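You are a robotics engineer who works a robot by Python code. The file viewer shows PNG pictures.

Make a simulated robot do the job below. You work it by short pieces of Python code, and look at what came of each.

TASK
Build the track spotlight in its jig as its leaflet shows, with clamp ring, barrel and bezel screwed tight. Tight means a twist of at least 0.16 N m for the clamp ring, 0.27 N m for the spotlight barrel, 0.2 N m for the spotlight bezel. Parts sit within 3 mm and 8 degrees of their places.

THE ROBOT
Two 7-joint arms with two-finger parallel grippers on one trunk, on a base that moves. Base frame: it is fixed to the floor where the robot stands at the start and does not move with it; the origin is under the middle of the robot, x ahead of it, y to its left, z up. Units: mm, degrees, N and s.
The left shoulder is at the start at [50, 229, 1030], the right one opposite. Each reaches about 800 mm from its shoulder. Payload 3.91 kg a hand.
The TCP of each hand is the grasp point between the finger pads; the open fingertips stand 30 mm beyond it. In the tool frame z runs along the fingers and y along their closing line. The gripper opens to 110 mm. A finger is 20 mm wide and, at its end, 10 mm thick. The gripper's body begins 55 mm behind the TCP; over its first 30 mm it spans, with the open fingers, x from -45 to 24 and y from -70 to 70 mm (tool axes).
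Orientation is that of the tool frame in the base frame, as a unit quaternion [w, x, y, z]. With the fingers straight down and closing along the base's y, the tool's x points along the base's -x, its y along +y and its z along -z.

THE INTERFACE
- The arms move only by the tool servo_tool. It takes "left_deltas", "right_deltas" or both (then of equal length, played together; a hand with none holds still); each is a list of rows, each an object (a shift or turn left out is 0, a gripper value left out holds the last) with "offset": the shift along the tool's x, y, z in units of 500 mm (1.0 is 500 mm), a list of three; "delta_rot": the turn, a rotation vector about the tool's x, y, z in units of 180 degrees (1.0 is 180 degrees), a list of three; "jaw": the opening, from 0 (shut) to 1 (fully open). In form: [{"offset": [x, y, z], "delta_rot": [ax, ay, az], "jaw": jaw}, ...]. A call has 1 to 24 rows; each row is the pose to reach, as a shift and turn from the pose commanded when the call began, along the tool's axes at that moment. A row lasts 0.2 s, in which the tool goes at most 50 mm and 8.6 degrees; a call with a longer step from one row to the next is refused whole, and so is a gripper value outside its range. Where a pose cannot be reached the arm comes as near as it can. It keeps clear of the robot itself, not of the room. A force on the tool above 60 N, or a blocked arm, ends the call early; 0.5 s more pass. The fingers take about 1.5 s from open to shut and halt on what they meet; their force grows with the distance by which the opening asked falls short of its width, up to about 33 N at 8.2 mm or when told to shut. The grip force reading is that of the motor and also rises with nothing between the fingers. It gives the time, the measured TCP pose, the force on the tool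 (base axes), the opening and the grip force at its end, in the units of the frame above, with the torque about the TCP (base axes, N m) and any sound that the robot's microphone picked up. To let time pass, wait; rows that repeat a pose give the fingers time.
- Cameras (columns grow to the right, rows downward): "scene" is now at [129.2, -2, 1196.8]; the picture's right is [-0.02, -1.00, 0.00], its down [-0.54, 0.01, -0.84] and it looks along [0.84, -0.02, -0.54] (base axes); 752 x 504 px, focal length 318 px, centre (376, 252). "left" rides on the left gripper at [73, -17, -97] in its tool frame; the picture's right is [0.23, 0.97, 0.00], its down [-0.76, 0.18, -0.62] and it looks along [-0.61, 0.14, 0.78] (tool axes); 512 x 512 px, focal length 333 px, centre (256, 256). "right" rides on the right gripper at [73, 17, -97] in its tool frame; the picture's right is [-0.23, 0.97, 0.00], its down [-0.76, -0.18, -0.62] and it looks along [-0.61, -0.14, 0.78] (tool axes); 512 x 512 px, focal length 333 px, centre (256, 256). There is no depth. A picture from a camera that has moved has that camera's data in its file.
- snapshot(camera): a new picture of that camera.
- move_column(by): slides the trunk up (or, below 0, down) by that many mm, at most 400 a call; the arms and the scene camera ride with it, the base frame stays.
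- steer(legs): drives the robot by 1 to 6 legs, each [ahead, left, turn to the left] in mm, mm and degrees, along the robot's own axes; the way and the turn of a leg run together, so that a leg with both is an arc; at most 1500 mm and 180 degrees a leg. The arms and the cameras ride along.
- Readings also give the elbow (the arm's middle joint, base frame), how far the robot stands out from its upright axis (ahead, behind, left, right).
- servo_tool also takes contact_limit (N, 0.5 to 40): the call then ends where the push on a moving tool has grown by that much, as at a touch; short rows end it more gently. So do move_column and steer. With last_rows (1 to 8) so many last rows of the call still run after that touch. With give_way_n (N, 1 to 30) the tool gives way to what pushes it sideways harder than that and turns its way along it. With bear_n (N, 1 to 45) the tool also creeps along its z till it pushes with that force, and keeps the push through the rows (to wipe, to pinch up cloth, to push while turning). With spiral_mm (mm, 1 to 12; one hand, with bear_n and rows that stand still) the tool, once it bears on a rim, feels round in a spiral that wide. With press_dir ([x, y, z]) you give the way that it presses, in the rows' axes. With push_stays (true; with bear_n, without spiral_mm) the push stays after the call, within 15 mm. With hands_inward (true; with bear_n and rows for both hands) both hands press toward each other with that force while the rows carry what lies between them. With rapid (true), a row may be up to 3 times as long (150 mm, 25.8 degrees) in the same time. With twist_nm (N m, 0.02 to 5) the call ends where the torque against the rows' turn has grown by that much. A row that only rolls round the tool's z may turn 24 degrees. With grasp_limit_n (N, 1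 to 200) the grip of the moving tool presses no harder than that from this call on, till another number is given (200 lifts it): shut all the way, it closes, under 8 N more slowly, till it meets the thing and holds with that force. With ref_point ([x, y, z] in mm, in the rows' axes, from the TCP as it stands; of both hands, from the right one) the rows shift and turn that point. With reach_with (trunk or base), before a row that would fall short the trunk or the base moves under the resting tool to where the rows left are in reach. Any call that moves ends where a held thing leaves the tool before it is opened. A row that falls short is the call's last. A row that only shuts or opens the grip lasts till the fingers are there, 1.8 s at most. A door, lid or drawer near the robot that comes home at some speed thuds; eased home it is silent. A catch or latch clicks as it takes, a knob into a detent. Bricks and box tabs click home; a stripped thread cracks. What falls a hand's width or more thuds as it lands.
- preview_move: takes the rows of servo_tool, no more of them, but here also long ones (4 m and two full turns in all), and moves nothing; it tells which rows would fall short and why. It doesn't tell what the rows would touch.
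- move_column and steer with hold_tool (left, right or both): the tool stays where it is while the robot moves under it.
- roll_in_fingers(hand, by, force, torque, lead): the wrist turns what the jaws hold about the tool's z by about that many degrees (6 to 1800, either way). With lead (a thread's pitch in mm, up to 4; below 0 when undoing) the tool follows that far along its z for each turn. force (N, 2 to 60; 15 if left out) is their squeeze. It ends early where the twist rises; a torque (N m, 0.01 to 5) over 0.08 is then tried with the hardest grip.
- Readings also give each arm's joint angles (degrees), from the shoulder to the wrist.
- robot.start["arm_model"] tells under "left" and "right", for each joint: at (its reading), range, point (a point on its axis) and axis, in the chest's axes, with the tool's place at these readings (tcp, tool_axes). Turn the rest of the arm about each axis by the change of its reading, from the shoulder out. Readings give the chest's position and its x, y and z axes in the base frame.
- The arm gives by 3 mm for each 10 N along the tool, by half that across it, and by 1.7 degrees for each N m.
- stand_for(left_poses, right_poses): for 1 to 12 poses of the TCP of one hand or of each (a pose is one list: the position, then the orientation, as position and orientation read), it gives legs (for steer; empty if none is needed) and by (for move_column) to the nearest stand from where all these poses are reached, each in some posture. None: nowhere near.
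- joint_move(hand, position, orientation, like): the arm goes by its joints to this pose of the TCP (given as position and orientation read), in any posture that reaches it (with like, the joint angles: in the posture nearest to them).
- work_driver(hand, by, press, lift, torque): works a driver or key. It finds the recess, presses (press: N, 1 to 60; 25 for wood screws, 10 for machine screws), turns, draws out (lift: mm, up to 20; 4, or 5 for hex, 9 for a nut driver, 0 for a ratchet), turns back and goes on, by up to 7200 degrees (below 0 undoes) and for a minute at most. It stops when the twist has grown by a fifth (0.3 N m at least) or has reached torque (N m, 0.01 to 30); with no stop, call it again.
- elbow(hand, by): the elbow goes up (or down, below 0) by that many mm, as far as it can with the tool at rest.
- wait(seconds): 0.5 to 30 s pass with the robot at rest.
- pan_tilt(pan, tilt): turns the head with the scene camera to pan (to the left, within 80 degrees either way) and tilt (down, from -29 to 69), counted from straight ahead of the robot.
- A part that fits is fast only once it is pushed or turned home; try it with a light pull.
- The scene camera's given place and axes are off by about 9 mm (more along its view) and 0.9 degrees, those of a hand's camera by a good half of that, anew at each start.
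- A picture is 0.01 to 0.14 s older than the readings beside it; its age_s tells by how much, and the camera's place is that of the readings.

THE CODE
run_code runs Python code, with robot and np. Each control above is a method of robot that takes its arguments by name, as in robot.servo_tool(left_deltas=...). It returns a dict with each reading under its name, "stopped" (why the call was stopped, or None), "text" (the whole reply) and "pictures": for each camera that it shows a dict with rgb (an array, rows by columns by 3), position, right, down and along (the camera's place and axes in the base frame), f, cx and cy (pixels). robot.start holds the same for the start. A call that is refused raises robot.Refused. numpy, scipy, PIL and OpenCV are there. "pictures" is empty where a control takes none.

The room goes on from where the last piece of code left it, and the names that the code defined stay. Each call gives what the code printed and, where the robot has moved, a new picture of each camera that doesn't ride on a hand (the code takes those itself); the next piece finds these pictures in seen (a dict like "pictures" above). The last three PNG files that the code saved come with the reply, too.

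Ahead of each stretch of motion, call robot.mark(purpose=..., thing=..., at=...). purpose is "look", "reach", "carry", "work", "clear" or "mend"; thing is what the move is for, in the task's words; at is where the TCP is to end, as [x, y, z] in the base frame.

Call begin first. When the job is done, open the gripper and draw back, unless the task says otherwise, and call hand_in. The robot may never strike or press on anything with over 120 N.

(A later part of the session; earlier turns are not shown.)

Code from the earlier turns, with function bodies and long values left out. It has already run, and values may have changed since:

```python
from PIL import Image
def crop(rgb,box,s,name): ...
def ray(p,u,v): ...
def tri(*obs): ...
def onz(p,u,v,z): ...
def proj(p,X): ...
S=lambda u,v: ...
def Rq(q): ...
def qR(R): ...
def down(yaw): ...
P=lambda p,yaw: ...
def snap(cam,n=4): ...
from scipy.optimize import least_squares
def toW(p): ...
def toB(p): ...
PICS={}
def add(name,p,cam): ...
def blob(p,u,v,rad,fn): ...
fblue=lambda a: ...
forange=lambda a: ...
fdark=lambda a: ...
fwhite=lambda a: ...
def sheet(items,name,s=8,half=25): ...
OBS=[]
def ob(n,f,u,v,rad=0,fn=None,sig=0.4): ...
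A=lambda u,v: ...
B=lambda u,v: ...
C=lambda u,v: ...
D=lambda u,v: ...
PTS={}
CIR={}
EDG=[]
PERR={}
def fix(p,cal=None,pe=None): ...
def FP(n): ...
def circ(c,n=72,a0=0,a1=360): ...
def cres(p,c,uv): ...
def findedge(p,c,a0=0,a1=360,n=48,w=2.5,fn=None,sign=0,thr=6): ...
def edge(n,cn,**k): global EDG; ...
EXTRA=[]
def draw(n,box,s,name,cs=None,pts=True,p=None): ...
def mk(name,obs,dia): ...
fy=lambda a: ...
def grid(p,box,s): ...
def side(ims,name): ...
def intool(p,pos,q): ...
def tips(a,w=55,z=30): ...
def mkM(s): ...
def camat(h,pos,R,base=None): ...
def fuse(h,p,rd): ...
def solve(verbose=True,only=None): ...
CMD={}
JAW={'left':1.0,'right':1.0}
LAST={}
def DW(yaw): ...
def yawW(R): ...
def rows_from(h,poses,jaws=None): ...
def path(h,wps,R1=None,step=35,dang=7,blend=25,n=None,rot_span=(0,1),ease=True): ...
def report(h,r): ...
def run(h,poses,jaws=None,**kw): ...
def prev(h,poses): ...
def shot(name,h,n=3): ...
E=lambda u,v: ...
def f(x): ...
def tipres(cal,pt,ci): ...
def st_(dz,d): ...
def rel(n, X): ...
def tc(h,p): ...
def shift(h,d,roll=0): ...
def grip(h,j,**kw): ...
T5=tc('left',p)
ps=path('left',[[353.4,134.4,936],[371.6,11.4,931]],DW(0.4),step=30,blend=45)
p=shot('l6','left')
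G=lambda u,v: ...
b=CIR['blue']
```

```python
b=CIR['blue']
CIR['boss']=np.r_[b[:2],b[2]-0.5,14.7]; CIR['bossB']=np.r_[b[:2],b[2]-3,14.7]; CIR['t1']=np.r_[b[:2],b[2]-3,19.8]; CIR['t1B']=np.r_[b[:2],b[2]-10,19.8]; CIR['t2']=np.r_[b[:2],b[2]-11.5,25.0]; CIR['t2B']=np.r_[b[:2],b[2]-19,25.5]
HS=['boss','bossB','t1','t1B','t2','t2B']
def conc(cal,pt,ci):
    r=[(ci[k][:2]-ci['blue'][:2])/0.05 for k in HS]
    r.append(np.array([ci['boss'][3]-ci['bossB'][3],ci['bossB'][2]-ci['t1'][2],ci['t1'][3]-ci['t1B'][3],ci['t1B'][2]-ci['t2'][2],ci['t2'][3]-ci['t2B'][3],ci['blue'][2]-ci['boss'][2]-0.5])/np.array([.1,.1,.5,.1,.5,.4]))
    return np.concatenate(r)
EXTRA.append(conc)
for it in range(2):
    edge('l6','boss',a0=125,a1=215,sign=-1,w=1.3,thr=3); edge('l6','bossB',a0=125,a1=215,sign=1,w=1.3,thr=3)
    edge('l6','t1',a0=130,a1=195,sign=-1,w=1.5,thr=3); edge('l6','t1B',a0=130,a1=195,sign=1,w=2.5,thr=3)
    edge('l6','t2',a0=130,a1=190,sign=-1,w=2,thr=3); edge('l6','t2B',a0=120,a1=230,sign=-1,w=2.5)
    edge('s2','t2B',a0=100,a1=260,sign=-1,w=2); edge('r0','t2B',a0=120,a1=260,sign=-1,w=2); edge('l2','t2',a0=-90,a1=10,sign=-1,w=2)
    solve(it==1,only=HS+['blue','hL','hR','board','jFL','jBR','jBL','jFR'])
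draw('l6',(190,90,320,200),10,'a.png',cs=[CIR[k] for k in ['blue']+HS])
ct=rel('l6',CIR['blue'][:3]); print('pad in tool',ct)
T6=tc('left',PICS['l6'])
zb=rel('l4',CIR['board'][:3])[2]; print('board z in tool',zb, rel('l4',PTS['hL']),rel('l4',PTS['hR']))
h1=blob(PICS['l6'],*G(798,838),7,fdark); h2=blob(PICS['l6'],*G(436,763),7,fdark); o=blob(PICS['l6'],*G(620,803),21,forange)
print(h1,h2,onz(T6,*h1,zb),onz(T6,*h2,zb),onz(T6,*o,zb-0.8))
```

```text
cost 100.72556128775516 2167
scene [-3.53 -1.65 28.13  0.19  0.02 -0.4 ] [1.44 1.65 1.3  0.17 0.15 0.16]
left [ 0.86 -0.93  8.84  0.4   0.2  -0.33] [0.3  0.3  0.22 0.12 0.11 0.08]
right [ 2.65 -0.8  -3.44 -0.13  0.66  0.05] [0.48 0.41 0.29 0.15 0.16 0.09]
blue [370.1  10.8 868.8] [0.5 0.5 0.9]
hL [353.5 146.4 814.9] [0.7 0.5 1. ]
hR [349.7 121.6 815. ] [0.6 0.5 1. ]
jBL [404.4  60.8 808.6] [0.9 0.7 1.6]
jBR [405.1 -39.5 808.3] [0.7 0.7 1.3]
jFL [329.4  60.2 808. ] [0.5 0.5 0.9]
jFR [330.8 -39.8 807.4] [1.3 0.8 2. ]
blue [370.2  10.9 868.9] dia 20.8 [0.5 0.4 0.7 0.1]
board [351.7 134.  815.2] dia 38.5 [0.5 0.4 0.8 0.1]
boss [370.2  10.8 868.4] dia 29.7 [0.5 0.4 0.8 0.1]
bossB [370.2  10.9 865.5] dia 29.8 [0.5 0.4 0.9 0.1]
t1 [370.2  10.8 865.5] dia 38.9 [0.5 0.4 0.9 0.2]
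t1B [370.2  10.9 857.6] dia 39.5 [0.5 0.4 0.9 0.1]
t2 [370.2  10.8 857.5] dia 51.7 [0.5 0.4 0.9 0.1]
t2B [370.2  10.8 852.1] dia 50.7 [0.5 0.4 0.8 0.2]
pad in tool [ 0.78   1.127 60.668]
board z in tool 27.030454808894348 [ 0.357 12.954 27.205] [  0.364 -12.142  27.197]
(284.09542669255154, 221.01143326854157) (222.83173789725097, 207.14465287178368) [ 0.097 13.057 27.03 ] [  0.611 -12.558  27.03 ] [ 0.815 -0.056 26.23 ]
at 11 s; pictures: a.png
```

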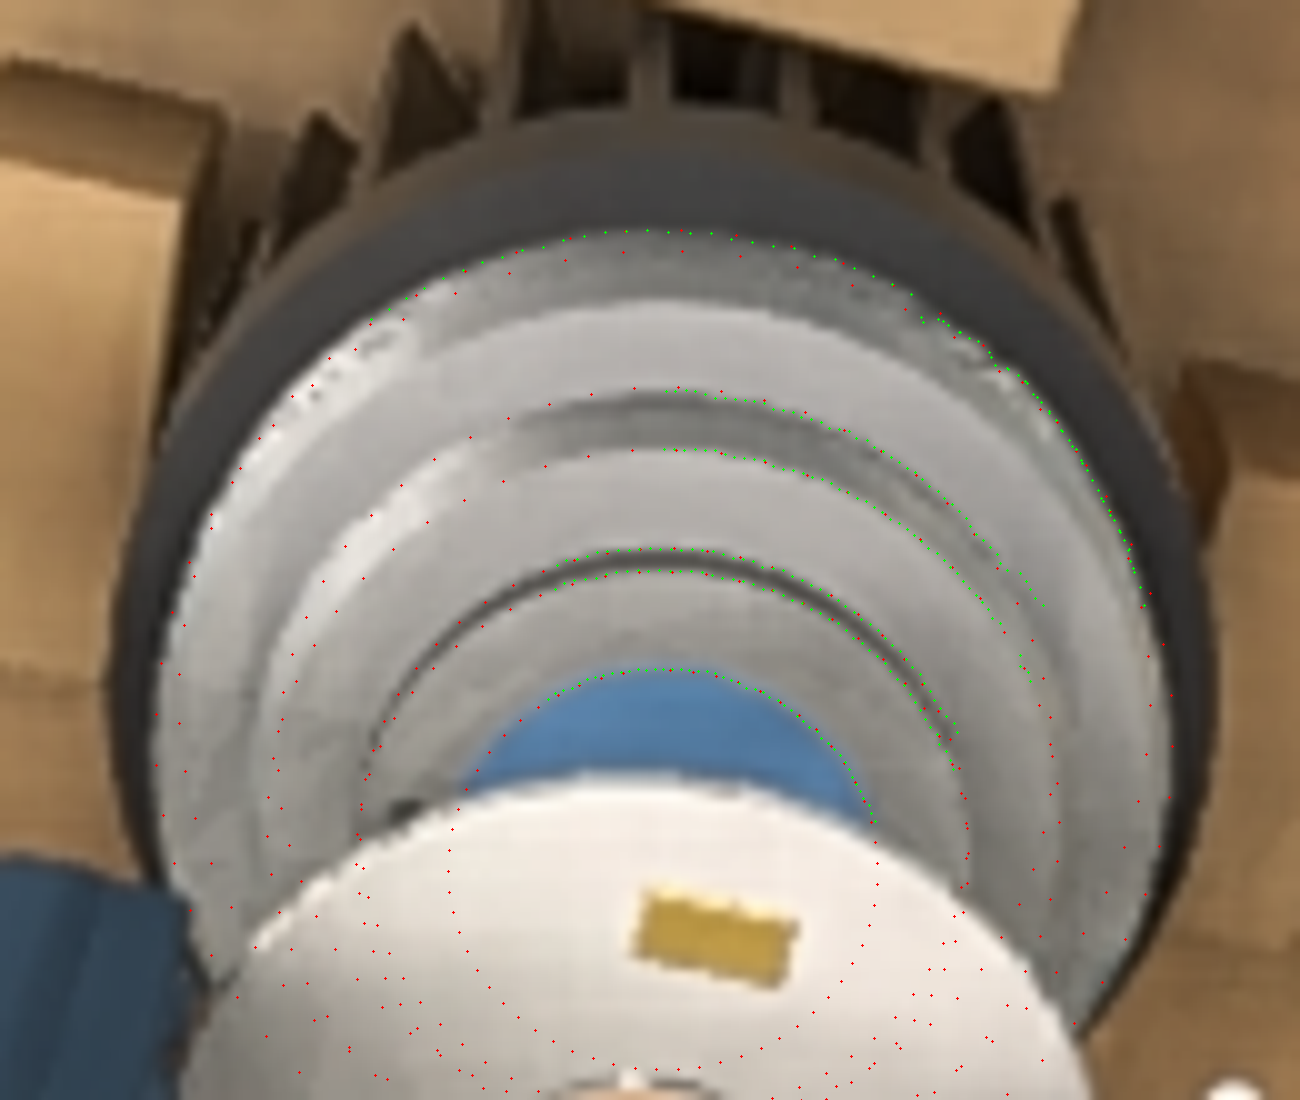

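```python
print(onz(T6,283.0,219.7,27.2),onz(T6,222.7,207.2,27.2))
EDG[:]=[e for e in EDG if not(e[1]=='t2' and e[0]=='l2')]
Ract=PICS['l6']['tool'][1]
d=Ract.apply([0.78-0.45,1.13+0.05,26.0])
w=toW(CMD['left'][0]+d); print(w)
r=run('left',path('left',[w],step=10))
p=shot('l7','left')
draw('l7',(160,90,360,270),6,'a.png',cs=[CIR[k] for k in ['t1','t1B','t2B']],pts=False)
```

```text
[ 0.499 12.482 27.2  ] [  0.475 -12.601  27.2  ]
[371.373  12.506 904.996]
left W [368.6  11.5 905.1] err [-2.8 -1.   0.1] yaw 0.3 roterr [-0.19 -0.27 -0.05] F [-0.3 -0.   0. ] T [0.03, 0.03, 0.01] w 37.6 g 15.6 j [108.0, 18.4, -97.3, 107.4, -74.2, 83.5, -92.7] t 12.0 stop None
   >> left joints allow a turn about the tool's z of: [80.0, -310.0]
l7 raw-cmd [array([-2.8, -1. ,  0.1]), array([-0.6, -0.6,  0.3])]
at 12 s; pictures: scene, a.png
```

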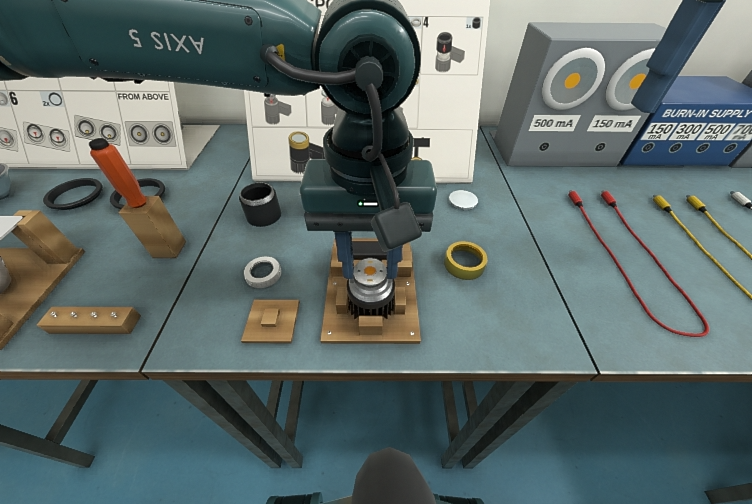

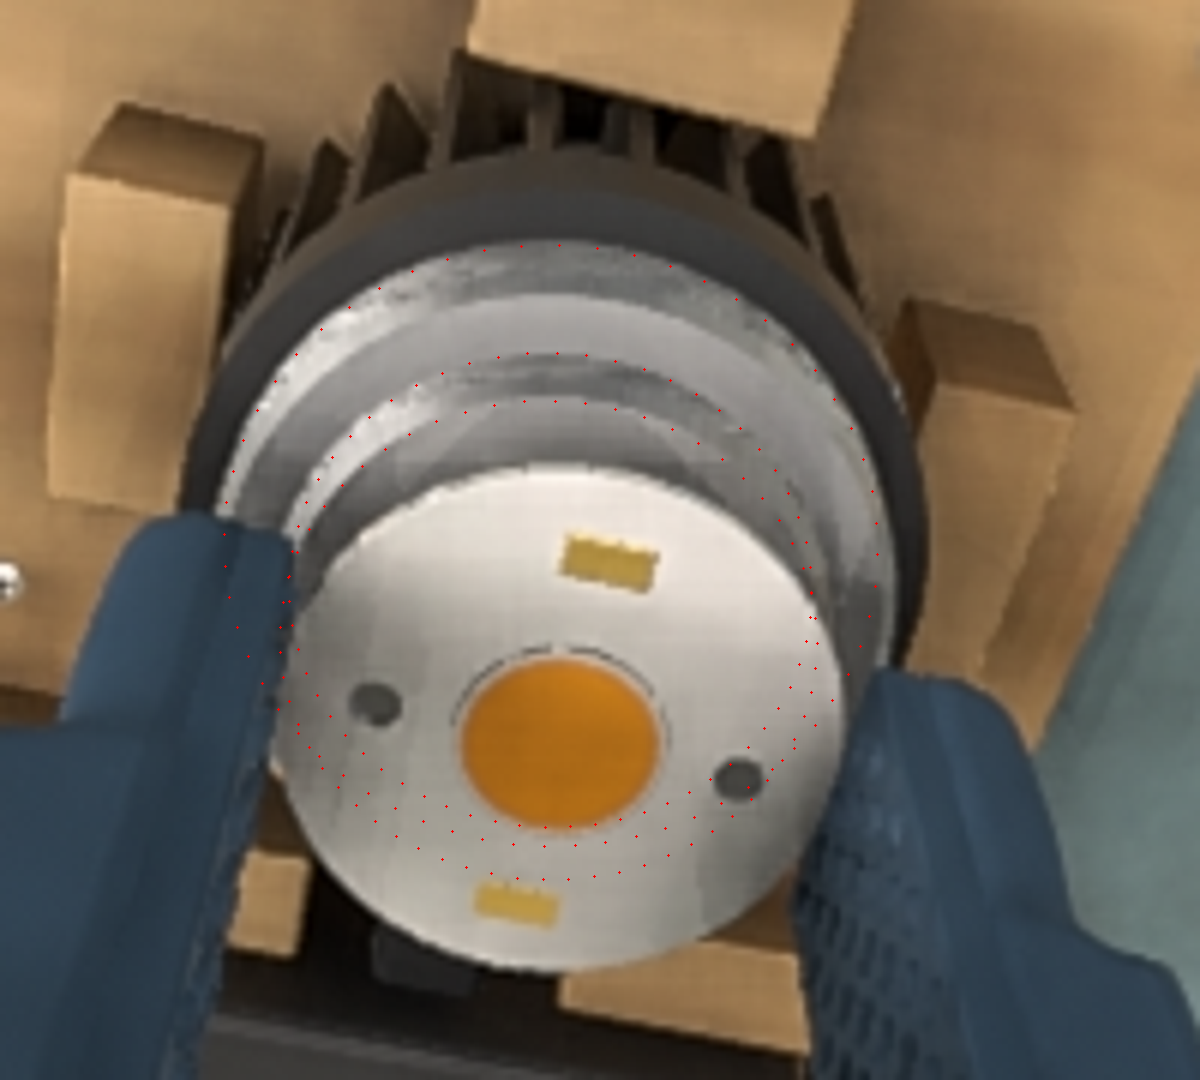

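```python
def locate(n,items,pts=(),x0=None):
    # translation-only pose fit of picture n against known circles/points
    pe=np.zeros(6) if x0 is None else x0
    for it in range(3):
        p=fix(PICS[n],pe=pe); E_=[(CIR[c],findedge(p,CIR[c],**k)) for c,k in items]
        def f(x):
            q=fix(PICS[n],pe=x)
            return np.concatenate([cres(q,c,uv)/0.4*0.5 for c,uv in E_ if len(uv)]+[(proj(q,PTS[a])-uv)/0.5 for a,uv in pts]+[x/np.array([1.5,1.5,1.5,.1,.1,.1])])
        s=least_squares(f,pe,loss='soft_l1'); pe=s.x
    PERR[n]=pe; print(n,pe.round(2),[len(e[1]) for e in E_],'cost',round(s.cost,1))
pts=[]
for a in('jFL','jBR','jFR'):
    uv=proj(FP('l7'),PTS[a]); print(a,uv)
    if 10<uv[0]<500 and 10<uv[1]<300: pts.append((a,np.array(blob(PICS['l7'],*uv,8,fwhite))))
print(pts)
locate('l7',[('t1',dict(a0=150,a1=195,sign=-1,w=1.5,thr=3)),('t1B',dict(a0=150,a1=195,sign=1,w=2,thr=3)),('t2B',dict(a0=95,a1=240,sign=-1,w=2.5))],pts)
print(rel('l7',CIR['blue'][:3]))
draw('l7',(160,90,360,270),6,'a.png',cs=[CIR[k] for k in ['t1','t1B','t2B']],pts=False)
```

```text
jFL [363.77   98.415]
jBR [159.698 185.943]
jFR [169.329  47.316]
[('jFL', array([364.6  ,  97.677])), ('jBR', array([159.693, 185.482])), ('jFR', array([168.826,  44.627]))]
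l7 [-0.24 -0.31  1.69  0.02  0.02 -0.02] [42, 47, 45] cost 28.1
[ 0.426 -0.751 34.805]
at 12 s; pictures: a.png
```

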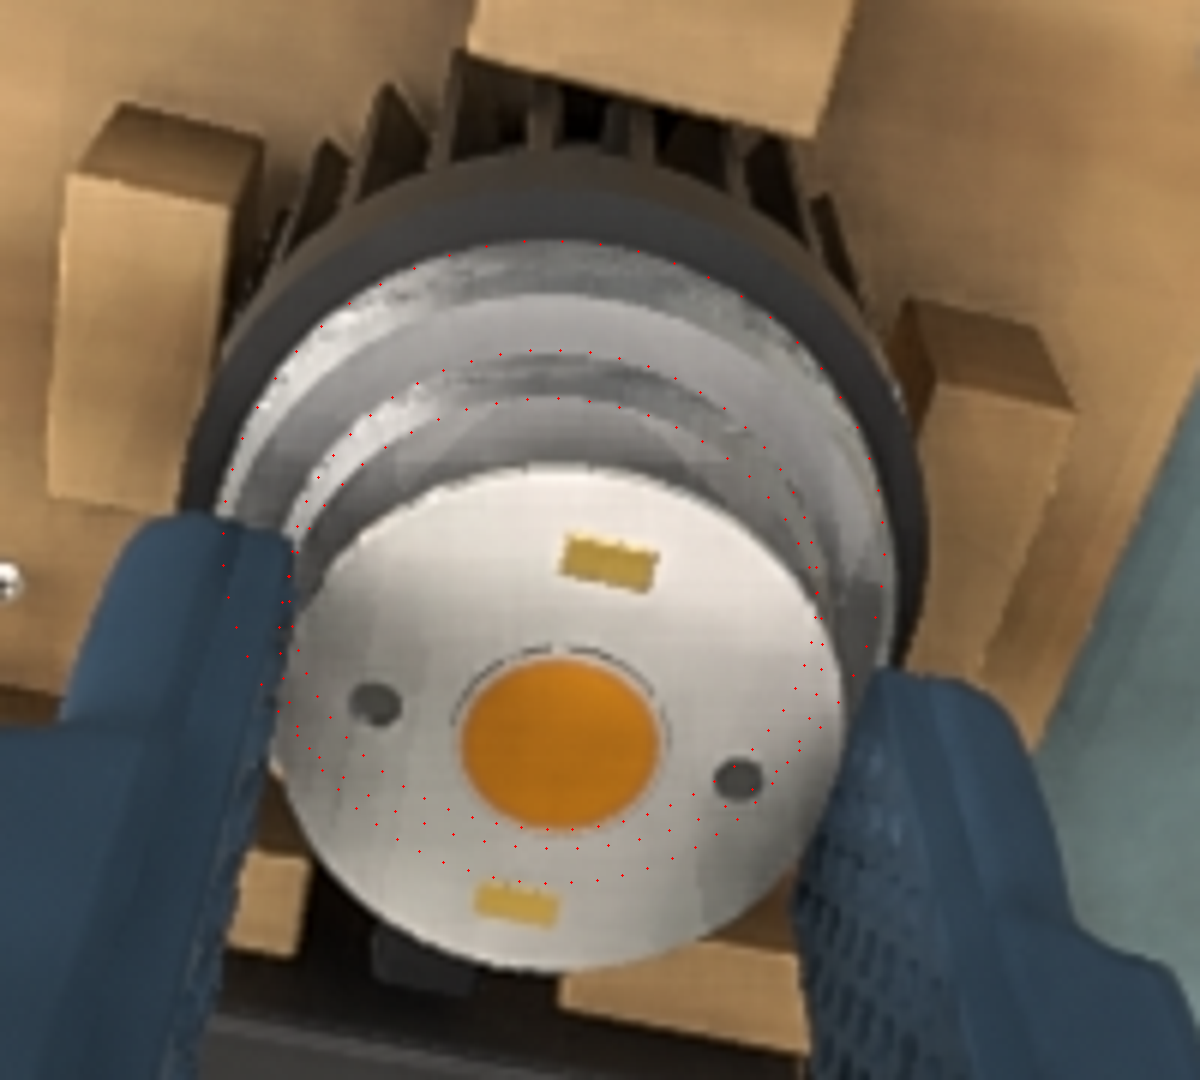

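```python
for a,uv in pts: OBS.append(('l7',a,uv[0],uv[1],0.5))
uv=proj(FP('l6'),PTS['jFR']); ob('l6','jFR',uv[0],uv[1]-1.5,8,fwhite,0.5)
H=lambda u,v:(160+u/6,90+v/6)
ob('l6','bkA',*G(878,115),sig=0.5); ob('l7','bkA',*H(812,137),sig=0.5)
ob('l6','bkB',*G(204,151),sig=0.5); ob('l7','bkB',*H(65,174),sig=0.5)
ob('l6','bkC',*G(1104,368),sig=0.5); ob('l7','bkC',*H(1077,410),sig=0.5)
b=CIR['blue']; CIR['t2']=np.r_[b[:2],858.5,24.6]
draw('l7',(160,90,360,270),6,'b.png',cs=[CIR['t2']],pts=False)
CIR['hsO']=np.r_[b[:2],850,28.3]
HS.append('hsO')
for it in range(2):
    edge('l7','t1',a0=150,a1=195,sign=-1,w=1.5,thr=3); edge('l7','t1B',a0=150,a1=195,sign=1,w=2,thr=3); edge('l7','t2B',a0=95,a1=240,sign=-1,w=2.5)
    edge('l6','t2B',a0=60,a1=270,sign=-1,w=2.5)
    edge('l7','t2',a0=140,a1=190,sign=-1,w=3,thr=3); edge('l6','t2',a0=140,a1=190,sign=-1,w=3,thr=3)
    for n in('l6','l7'):
        edge(n,'hsO',a0=55,a1=90,sign=1,w=3,fn=fy); edge(n,'hsO',a0=235,a1=262,sign=1,w=3,fn=fy)
    solve(it==1,only=HS+['blue','hL','hR','board','jFL','jBR','jBL','jFR'])
print(rel('l6',CIR['blue'][:3]),rel('l7',CIR['blue'][:3]))
draw('l7',(180,105,330,225),9,'a.png',cs=[CIR[k] for k in ['t1','t1B','t2','t2B','hsO']])
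```

```text
cost 238.8803648625072 2541
scene [-3.43 -1.99 28.    0.15  0.01 -0.42] [1.43 1.62 1.29 0.17 0.15 0.16]
left [ 0.81 -0.86  8.85  0.43  0.21 -0.33] [0.3  0.3  0.22 0.12 0.11 0.07]
right [ 2.6  -0.74 -3.44 -0.11  0.68  0.06] [0.47 0.4  0.29 0.14 0.15 0.09]
blue [370.   10.8 868.9] [0.5 0.4 0.8]
hL [353.4 146.4 815. ] [0.6 0.4 1. ]
hR [349.6 121.6 815.1] [0.6 0.4 1. ]
jBL [404.3  60.8 808.7] [0.9 0.6 1.6]
jBR [404.8 -39.5 808.4] [0.7 0.6 1.2]
jFL [329.2  60.2 808.3] [0.5 0.4 0.8]
jFR [329.8 -39.9 808.7] [0.5 0.5 1.2]
blue [370.2  10.8 868.7] dia 21.0 [0.4 0.4 0.7 0.1]
board [351.5 134.  815.2] dia 38.5 [0.5 0.4 0.7 0.1]
boss [370.3  10.8 868.5] dia 30.2 [0.5 0.4 0.8 0.1]
bossB [370.2  10.8 866. ] dia 30.4 [0.5 0.4 0.8 0.1]
hsO [370.2  10.8 852.5] dia 58.1 [0.5 0.4 0.8 0.1]
t1 [370.3  10.8 866. ] dia 39.6 [0.5 0.4 0.8 0.2]
t1B [370.2  10.8 864.9] dia 43.8 [0.5 0.4 0.8 0.2]
t2 [370.3  10.9 865. ] dia 52.4 [0.5 0.4 0.8 0.2]
t2B [370.3  10.8 852.9] dia 51.5 [0.5 0.4 0.7 0.1]
[ 0.546  1.052 60.874] [-0.072 -0.715 36.269]
at 12 s; pictures: b.png, a.png
```

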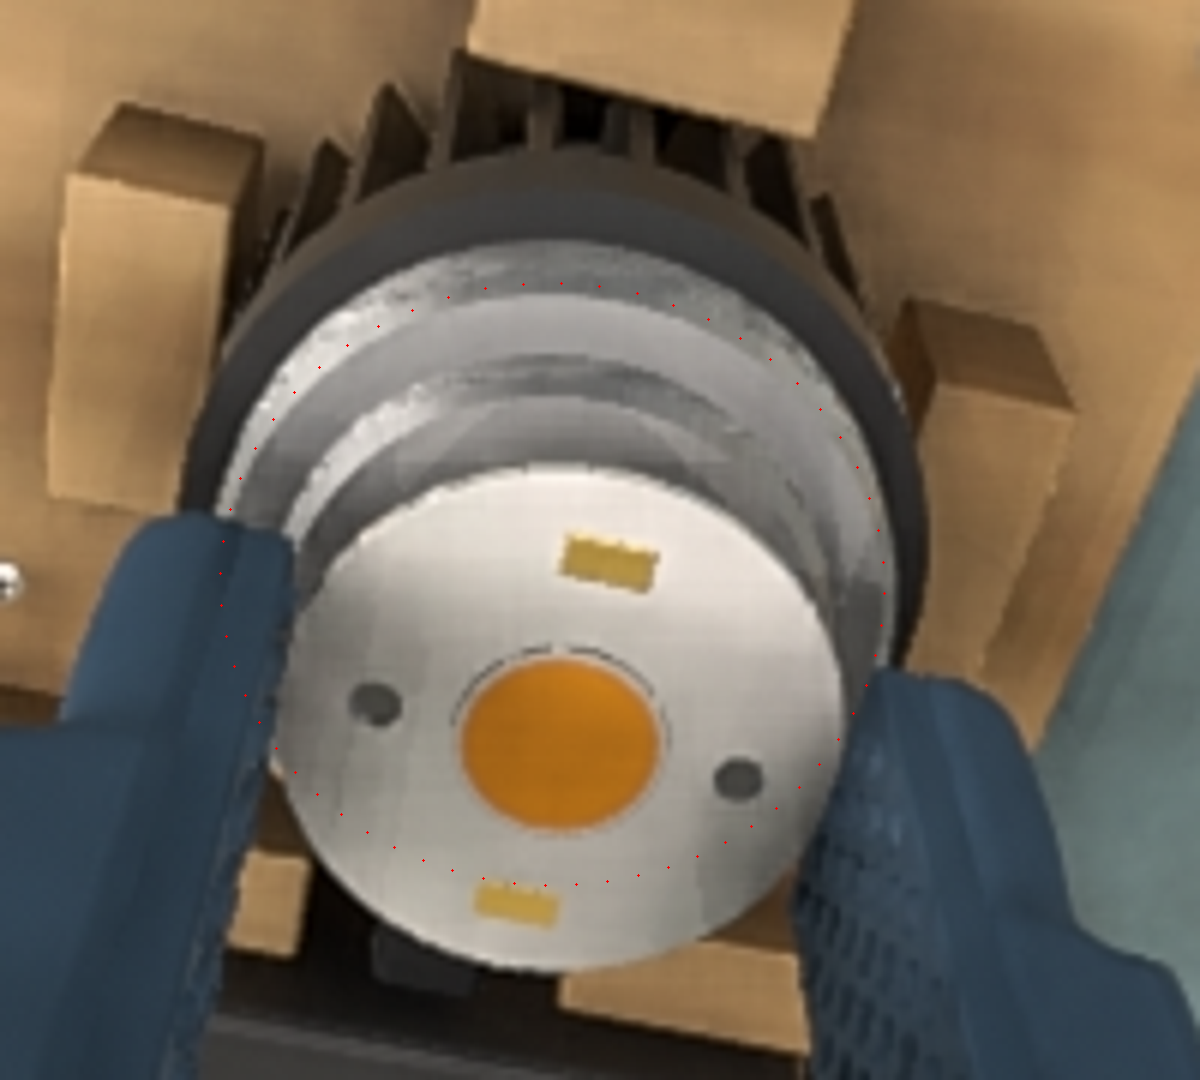

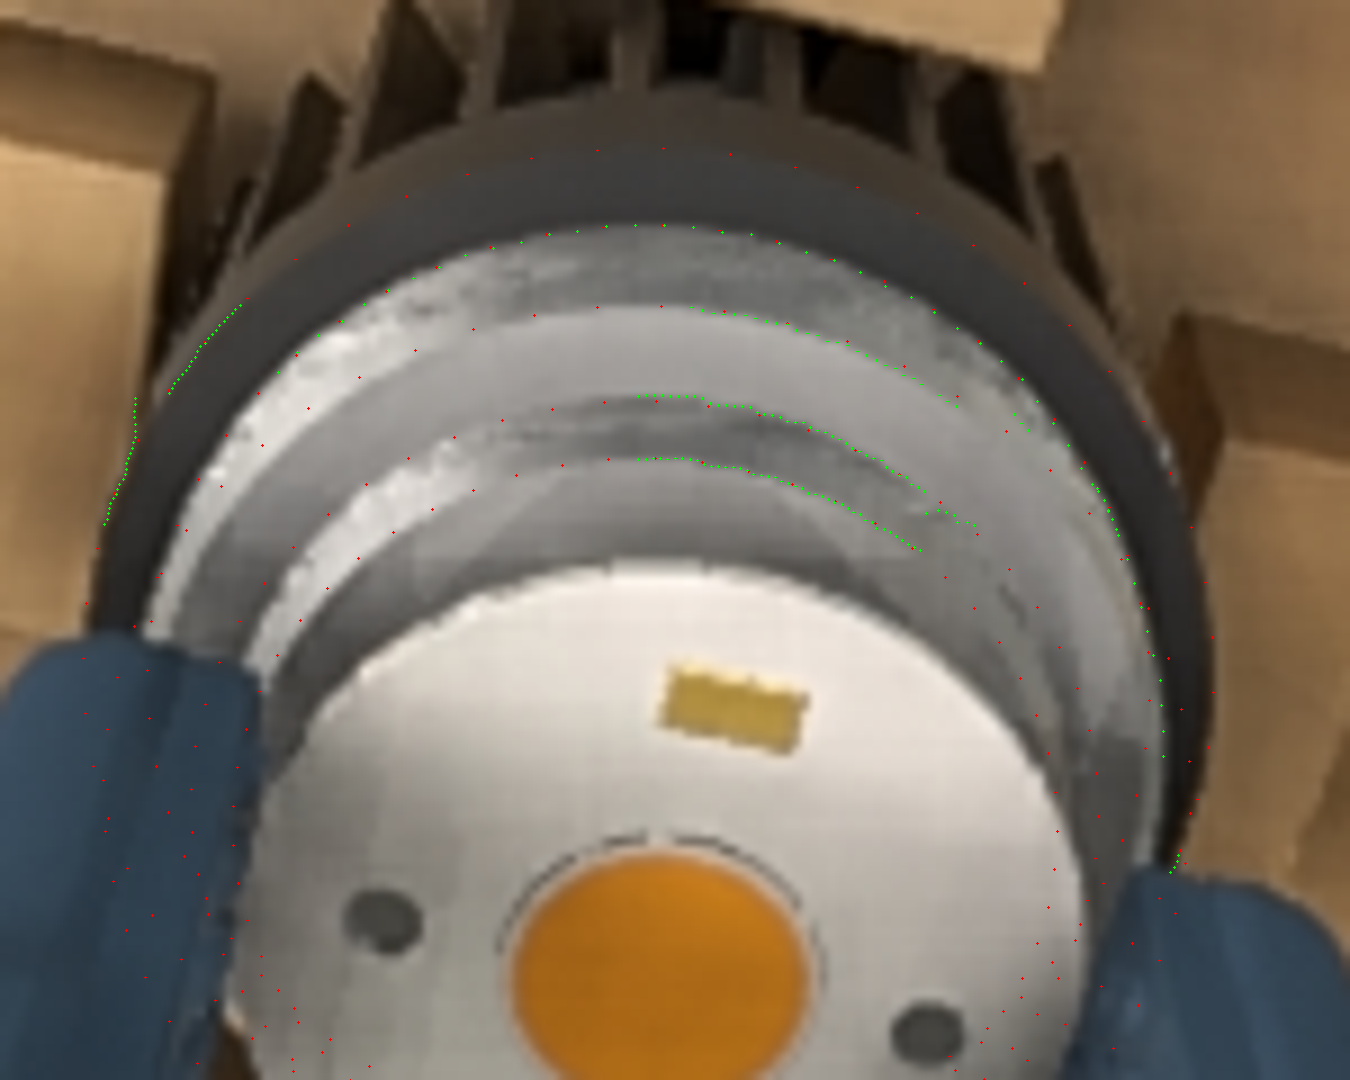

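```python
def conc(cal,pt,ci):
    r=[(ci[k][:2]-ci['blue'][:2])/0.05 for k in HS]
    r.append(np.array([ci['boss'][3]-ci['bossB'][3],ci['bossB'][2]-ci['t1'][2],ci['t1B'][3]-ci['t1'][3]-0.8,ci['t1B'][2]-ci['t2'][2],ci['t2B'][3]-ci['t2'][3]-0.8,ci['blue'][2]-ci['boss'][2]-0.5])/np.array([.1,.1,.5,1,.5,.4]))
    return np.concatenate(r)
EXTRA[2]=conc
EDG[:]=[e for e in EDG if not(e[1]=='hsO' and e[3][2]==235)]
solve(only=HS+['blue'])
print(rel('l6',CIR['blue'][:3]),rel('l7',CIR['blue'][:3]))
for o in OBS:
    if o[0] in('l6','l7'): print(o[0],o[1],(proj(FP(o[0]),PTS[o[1]])-o[2:4]).round(2))
for e in EDG:
    if e[0] in('l6','l7') and len(e[2]): x=cres(FP(e[0]),CIR[e[1]],e[2]); print(e[0],e[1],len(x),x.mean().round(2),x.std().round(2))
print(PERR['l6'],PERR['l7'])
```

```text
cost 201.89462385596417 2454
scene [-3.43 -2.02 28.    0.15  0.01 -0.42] [1.43 1.62 1.29 0.17 0.15 0.16]
left [ 0.81 -0.83  8.86  0.44  0.22 -0.32] [0.3  0.3  0.22 0.12 0.11 0.07]
right [ 2.6  -0.73 -3.44 -0.11  0.68  0.06] [0.47 0.4  0.29 0.14 0.15 0.09]
blue [370.   10.8 868.9] [0.5 0.4 0.8]
blue [370.2  10.8 868.7] dia 20.9 [0.4 0.4 0.7 0.1]
boss [370.2  10.8 868.3] dia 30.0 [0.5 0.4 0.8 0.1]
bossB [370.2  10.9 865.6] dia 30.2 [0.5 0.4 0.8 0.1]
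hsO [370.2  10.8 854.6] dia 56.6 [0.5 0.4 1.9 0.6]
t1 [370.2  10.8 865.6] dia 39.3 [0.5 0.4 0.8 0.2]
t1B [370.2  10.8 862.9] dia 42.7 [0.5 0.4 0.9 0.2]
t2 [370.2  10.9 866.6] dia 53.2 [0.5 0.4 0.9 0.2]
t2B [370.3  10.8 852.9] dia 51.5 [0.5 0.4 0.7 0.1]
[ 0.525  1.112 61.022] [-0.056 -0.687 36.212]
l6 jFL [0.05 0.14]
l6 jBR [ 0.11 -0.  ]
l7 jFL [ 0.03 -0.04]
l7 jBR [0.05 0.06]
l7 jFR [-0.02 -0.01]
l6 jFR [0.06 0.07]
l6 bkA [-1.03  0.04]
l7 bkA [ 0.76 -0.03]
l6 bkB [-0.07 -0.07]
l7 bkB [0.07 0.06]
l6 bkC [ 0.15 -0.04]
l7 bkC [-0.13  0.04]
l6 blue 48 -0.16 0.13
l6 boss 48 0.06 0.18
l6 bossB 47 -0.08 0.22
l6 t1 45 0.0 0.13
l6 t1B 47 0.1 0.3
l6 t2 29 -2.09 1.67
l6 t2B 48 0.12 0.27
l7 t1 43 0.02 0.16
l7 t1B 47 -0.07 0.38
l7 t2B 46 -0.04 0.5
l6 t2B 41 -0.17 0.64
l7 t2 36 -0.2 0.9
l6 t2 40 0.48 0.93
l6 hsO 31 0.01 0.11
l7 hsO 4 -0.09 0.1
[ 0.054 -0.665 -0.445  0.041  0.014 -0.004] [-0.16   0.056  0.413  0.006 -0.003  0.012]
at 12 s; pictures: none, as the robot has not moved
```

```python
EDG[:]=[e for e in EDG if not(e[1]=='t2' and e[3][2]==130) and not (e[1]=='t2B' and e[0]=='l6' and e[3][2]==120)]
OBS[:]=[o for o in OBS if o[1]!='bkA']
CIR['t2']=np.r_[b[:2],858.7,24.2]; CIR['t1B']=np.r_[b[:2],858.7,20.2]
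for it in range(2):
    edge('l7','t2',a0=150,a1=190,sign=-1,w=2,thr=3); edge('l6','t2',a0=140,a1=190,sign=-1,w=2,thr=3); EDG[:]=[e for e in EDG if not(e[1]=='t2' and e[0]=='l7' and e[3][2]==140)]
    solve(it==1,only=HS+['blue'])
print(rel('l6',CIR['blue'][:3]),rel('l7',CIR['blue'][:3]))
for e in EDG:
    if e[0] in('l6','l7') and len(e[2]): x=cres(FP(e[0]),CIR[e[1]],e[2]); print(e[0],e[1],len(x),x.mean().round(2),x.std().round(2))
```

```text
cost 103.69595407449387 2380
scene [-3.53 -2.01 28.    0.15  0.03 -0.43] [1.43 1.62 1.29 0.17 0.15 0.16]
left [ 0.87 -0.82  8.86  0.45  0.19 -0.33] [0.3  0.3  0.22 0.12 0.11 0.07]
right [ 2.61 -0.74 -3.45 -0.11  0.67  0.06] [0.47 0.4  0.29 0.14 0.15 0.09]
blue [370.   10.8 868.9] [0.5 0.4 0.8]
blue [370.2  10.8 868.7] dia 20.9 [0.4 0.4 0.7 0.1]
boss [370.2  10.8 868.3] dia 30.0 [0.5 0.4 0.8 0.1]
bossB [370.2  10.8 865.5] dia 30.1 [0.5 0.4 0.8 0.1]
hsO [370.2  10.8 854.7] dia 56.5 [0.5 0.4 1.9 0.6]
t1 [370.2  10.8 865.5] dia 39.2 [0.5 0.4 0.8 0.2]
t1B [370.2  10.8 861.1] dia 41.6 [0.5 0.4 0.9 0.2]
t2 [370.2  10.8 860.7] dia 49.3 [0.5 0.4 0.9 0.2]
t2B [370.2  10.8 852.8] dia 51.5 [0.5 0.4 0.7 0.1]
[ 0.556  1.088 61.02 ] [-0.063 -0.696 36.131]
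l6 blue 48 -0.14 0.13
l6 boss 48 0.05 0.16
l6 bossB 47 -0.07 0.25
l6 t1 45 0.05 0.12
l6 t1B 47 -0.04 0.32
l7 t1 43 -0.04 0.17
l7 t1B 47 0.01 0.35
l7 t2B 46 -0.05 0.49
l6 t2B 41 -0.12 0.67
l6 hsO 31 0.0 0.1
l7 hsO 4 -0.04 0.1
l7 t2 40 -0.01 0.12
l6 t2 46 0.02 0.14
at 12 s; pictures: none, as the robot has not moved
```

```python
p0,Rc=CMD['left']; z0=toW(p0)[2]
poses=[(p0+Rc.apply([-0.35,-0.65,z]),Rc) for z in (1.5,3,4.2,5.4,6.6,7.6,8.6,9.4)]
r=run('left',poses,contact_limit=3)
p=shot('l8','left')
draw('l8',(160,90,360,270),6,'a.png',cs=[],pts=False)
```

```text
left W [370.7  10.1 898. ] err [-1.  -1.8  2.4] yaw 0.3 roterr [-0.19 -0.27 -0.05] F [ 0.9 -0.   1. ] T [-0.04, 0.0, 0.0] w 37.6 g 15.4 j [107.2, 18.1, -97.9, 107.3, -75.2, 82.9, -92.6] t 14.3 stop stopped in row 8 (left hand): the force on the tool changed by as much as was asked; the commanded pose now lies on the row's line, as far along as the tool got
   >> left joints allow a turn about the tool's z of: [80.0, -310.0]
   >> stopped in row 8 (left hand): the force on the tool changed by as much as was asked; the commanded pose now lies on the row's line, as far along as the tool got
l8 raw-cmd [array([0., 0., 0.]), array([ 1.7, -0.4, -0.6])]
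at 14 s; pictures: scene, a.png
```

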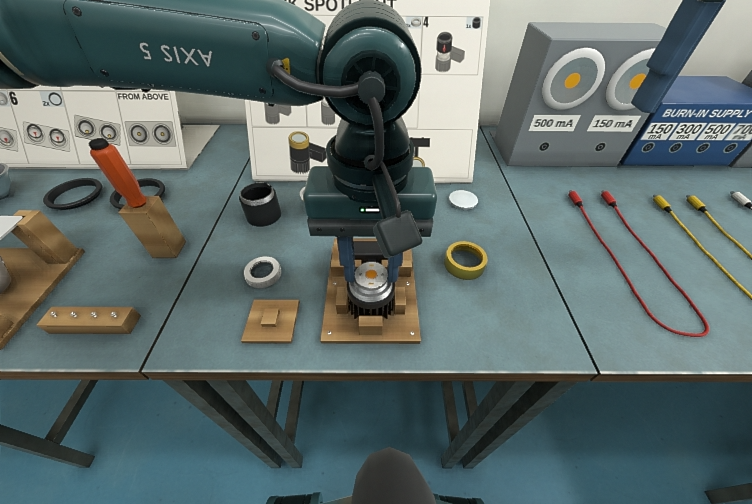

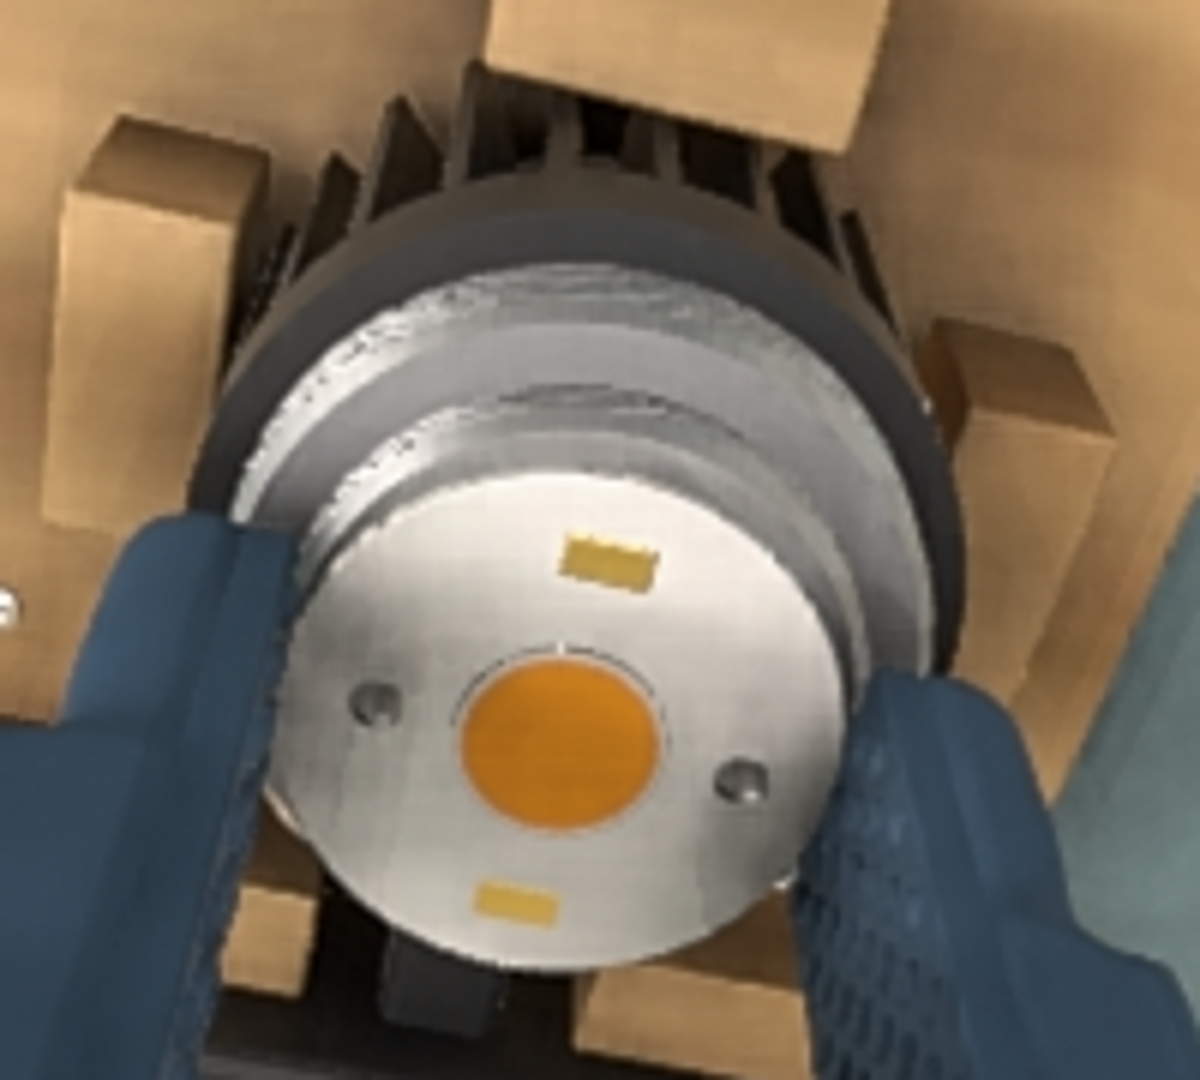

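```python
CMD['left']=(toB([370.5,10.85,897.0]),DW(0.4))
def run(h,poses,jaws=None,**kw):
    rows=rows_from(h,poses,jaws); p0=CMD[h][0]; r=robot.servo_tool(**{h+'_deltas':rows},**kw); LAST['r']=r
    if jaws is not None:
        jj=[j for j in jaws if j is not None]
        if jj: JAW[h]=jj[-1]
    CMD[h]=poses[-1]; report(h,r)
    if r['stopped'] or 'bear_n' in kw:
        p=CMD[h][0].copy(); p[2]=r[h+'_position'][2]; R=CMD[h][1]
        if abs(yawW(R)-yawW(Rq(r[h+'_orientation'])))>1: R=DW(yawW(Rq(r[h+'_orientation'])))
        CMD[h]=(p,R)
    return r
robot.mark(purpose='clear',thing='LED board',at=toB([370.5,10.85,925]).round(1).tolist())
r=grip('left',0.44)
shot('l9','left')
robot.mark(purpose='reach',thing='clamp ring',at=toB([426.5,166,833]).round(1).tolist())
ps=path('left',[[370.5,10.85,935],[426.5,166,925],[426.5,166,872]],DW(35),step=32,blend=40,rot_span=(0.15,0.95))
print(len(ps))
j=[0.44,0.44]+list(np.linspace(0.48,0.62,len(ps)-2))
r=run('left',ps,j)
shot('l10','left'); add('s4',snap('scene'),'scene')
draw('l9',(160,90,360,270),6,'a.png',cs=[],pts=False)
draw('l10',(160,100,360,280),6,'b.png',cs=[CIR['ringO'],CIR['ringI']],pts=False)
crop(PICS['s4']['rgb'],(335,245,405,315),10,'c.png')
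```

```text
left W [370.7  10.1 897.9] err [ 0.2 -0.8  0.9] yaw 0.5 roterr [-0.09 -0.13  0.06] F [0.2 0.2 0.8] T [-0.02, 0.01, -0.03] w 48.4 g 0.1 j [107.2, 18.1, -97.9, 107.3, -75.2, 82.9, -92.3] t 14.8 stop None
   >> left joints allow a turn about the tool's z of: [80.0, -310.0]
l9 raw-cmd [array([ 0.2, -0.8,  0.9]), array([ 0.1,  0.8, -0.5])]
10
left W [427.  166.2 871.7] err [ 0.5  0.2 -0.3] yaw 35.1 roterr [-0.1  -0.05  0.09] F [ 0.7  0.6 -0.2] T [0.0, 0.02, 0.0] w 68.5 g 0.0 j [106.9, 42.8, -105.2, 109.4, -79.5, 82.6, -80.5] t 17.5 stop None
   >> left joints allow a turn about the tool's z of: [90.0, -260.0]
l10 raw-cmd [array([ 0.5,  0.2, -0.3]), array([ 1.2,  1.1, -0.9])]
at 18 s; pictures: scene, a.png, b.png, c.png
```

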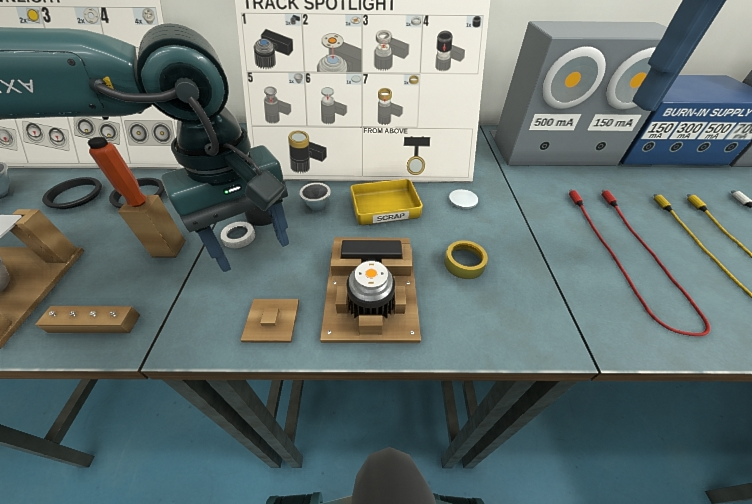

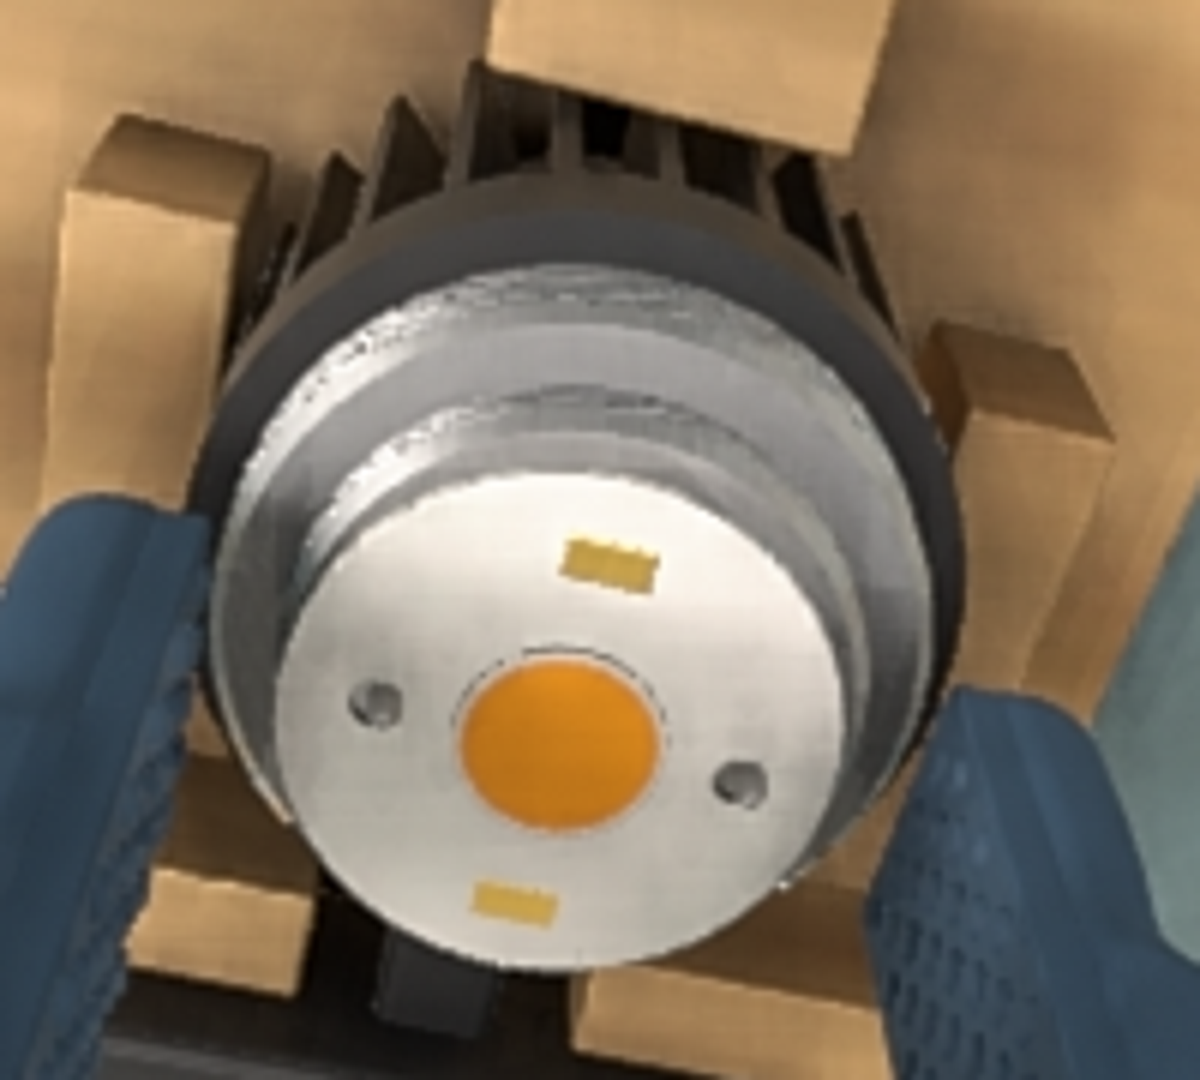

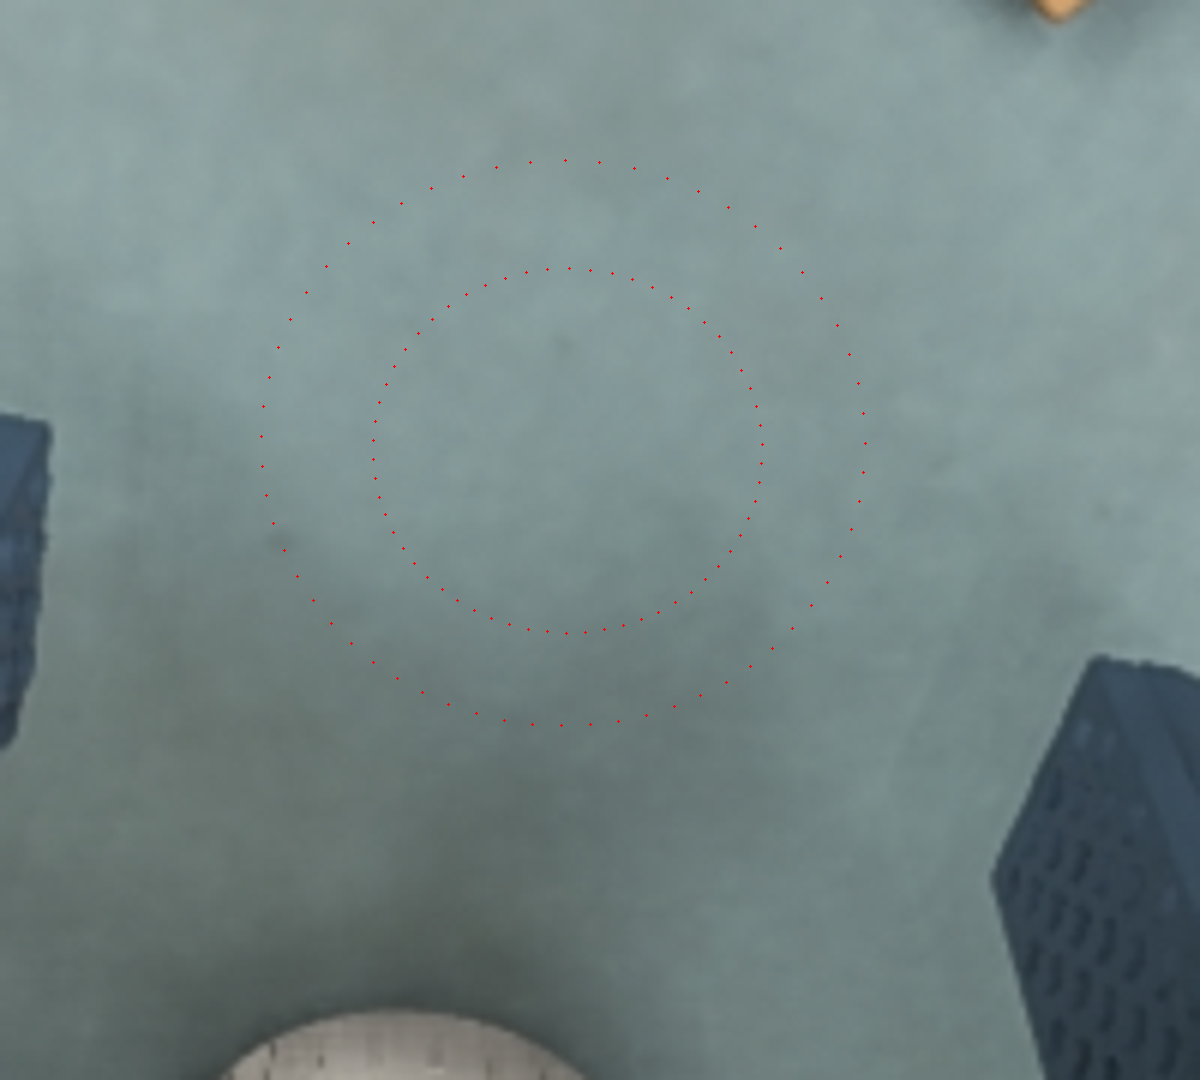

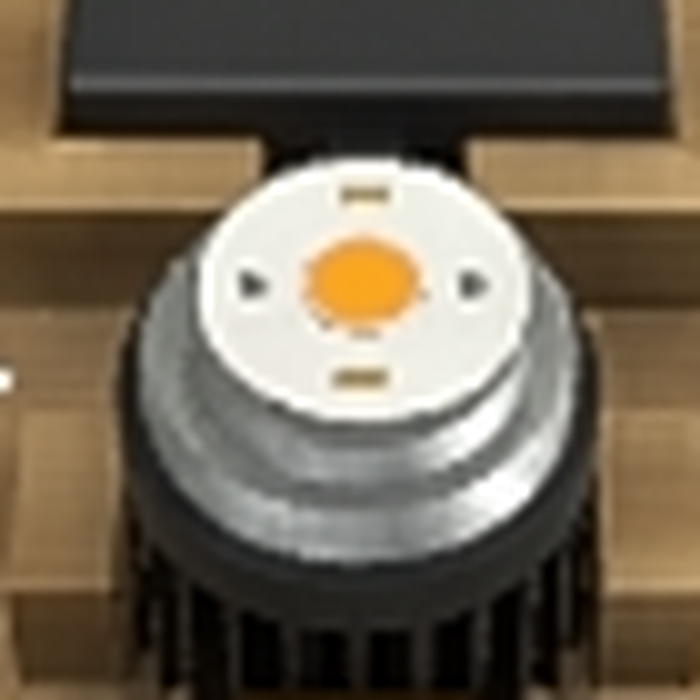

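```python
print(r['text'])
Image.fromarray(PICS['l10']['rgb']).resize((1024,1024),Image.LANCZOS).save('a.png')
side([grid(PICS['s3'],(190,170,330,310),5),grid(PICS['s4'],(190,170,330,310),5)],'b.png')
print(toW(onz(FP('s4'),237,232,812)))
print([toW(p).round(0).tolist() for p,_ in ps])
```

```text
time_s: 17.5
left_position: [777.7, -66.5, 871.7]
left_orientation: [0.0, -0.133, 0.991, -0.001]
left_ft_force: [0.9, 0.3, -0.2]
left_wrist_torque: [0.0, 0.02, 0.0]
left_width: 68.5
left_gripper_force: 0.0
left_joint angles: [106.9, 42.8, -105.2, 109.4, -79.5, 82.6, -80.5]
left_elbow: [726.8, 227.1, 1095.3]
right_position: [614.2, -481.9, 1075.1]
right_orientation: [-0.001, 0.173, 0.985, 0.0]
right_ft_force: [0.4, -0.3, -0.6]
right_wrist_torque: [-0.02, -0.02, -0.03]
right_width: 110.2
right_gripper_force: 0.1
right_joint angles: [-21.0, 138.9, 36.4, 96.3, -44.9, 89.8, -148.9]
right_elbow: [317.2, -525.7, 1252.6]
left joints allow a turn about the tool's z of: [90.0, -260.0]
trunk travel left (down, up): [-252.0, 251.0]
robot x, y, heading: [319.2, -73.3, -19.7]
stands out: [481.0, 295.0, 491.0, 498.0]
chest position: [319.0, -75.8, 1030.4]
chest axes: [[0.9406, -0.3394, 0.0], [0.3394, 0.9406, 0.0], [0.0, 0.0, 1.0]]
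head pan, tilt: [0.1, 46.9]
[499.731 222.982 812.   ]
[[370.0, 11.0, 912.0], [373.0, 19.0, 929.0], [382.0, 42.0, 933.0], [391.0, 68.0, 931.0], [401.0, 95.0, 930.0], [411.0, 122.0, 928.0], [420.0, 148.0, 924.0], [426.0, 165.0, 908.0], [426.0, 166.0, 887.0], [426.0, 166.0, 872.0]]
at 18 s; pictures: a.png, b.png
```

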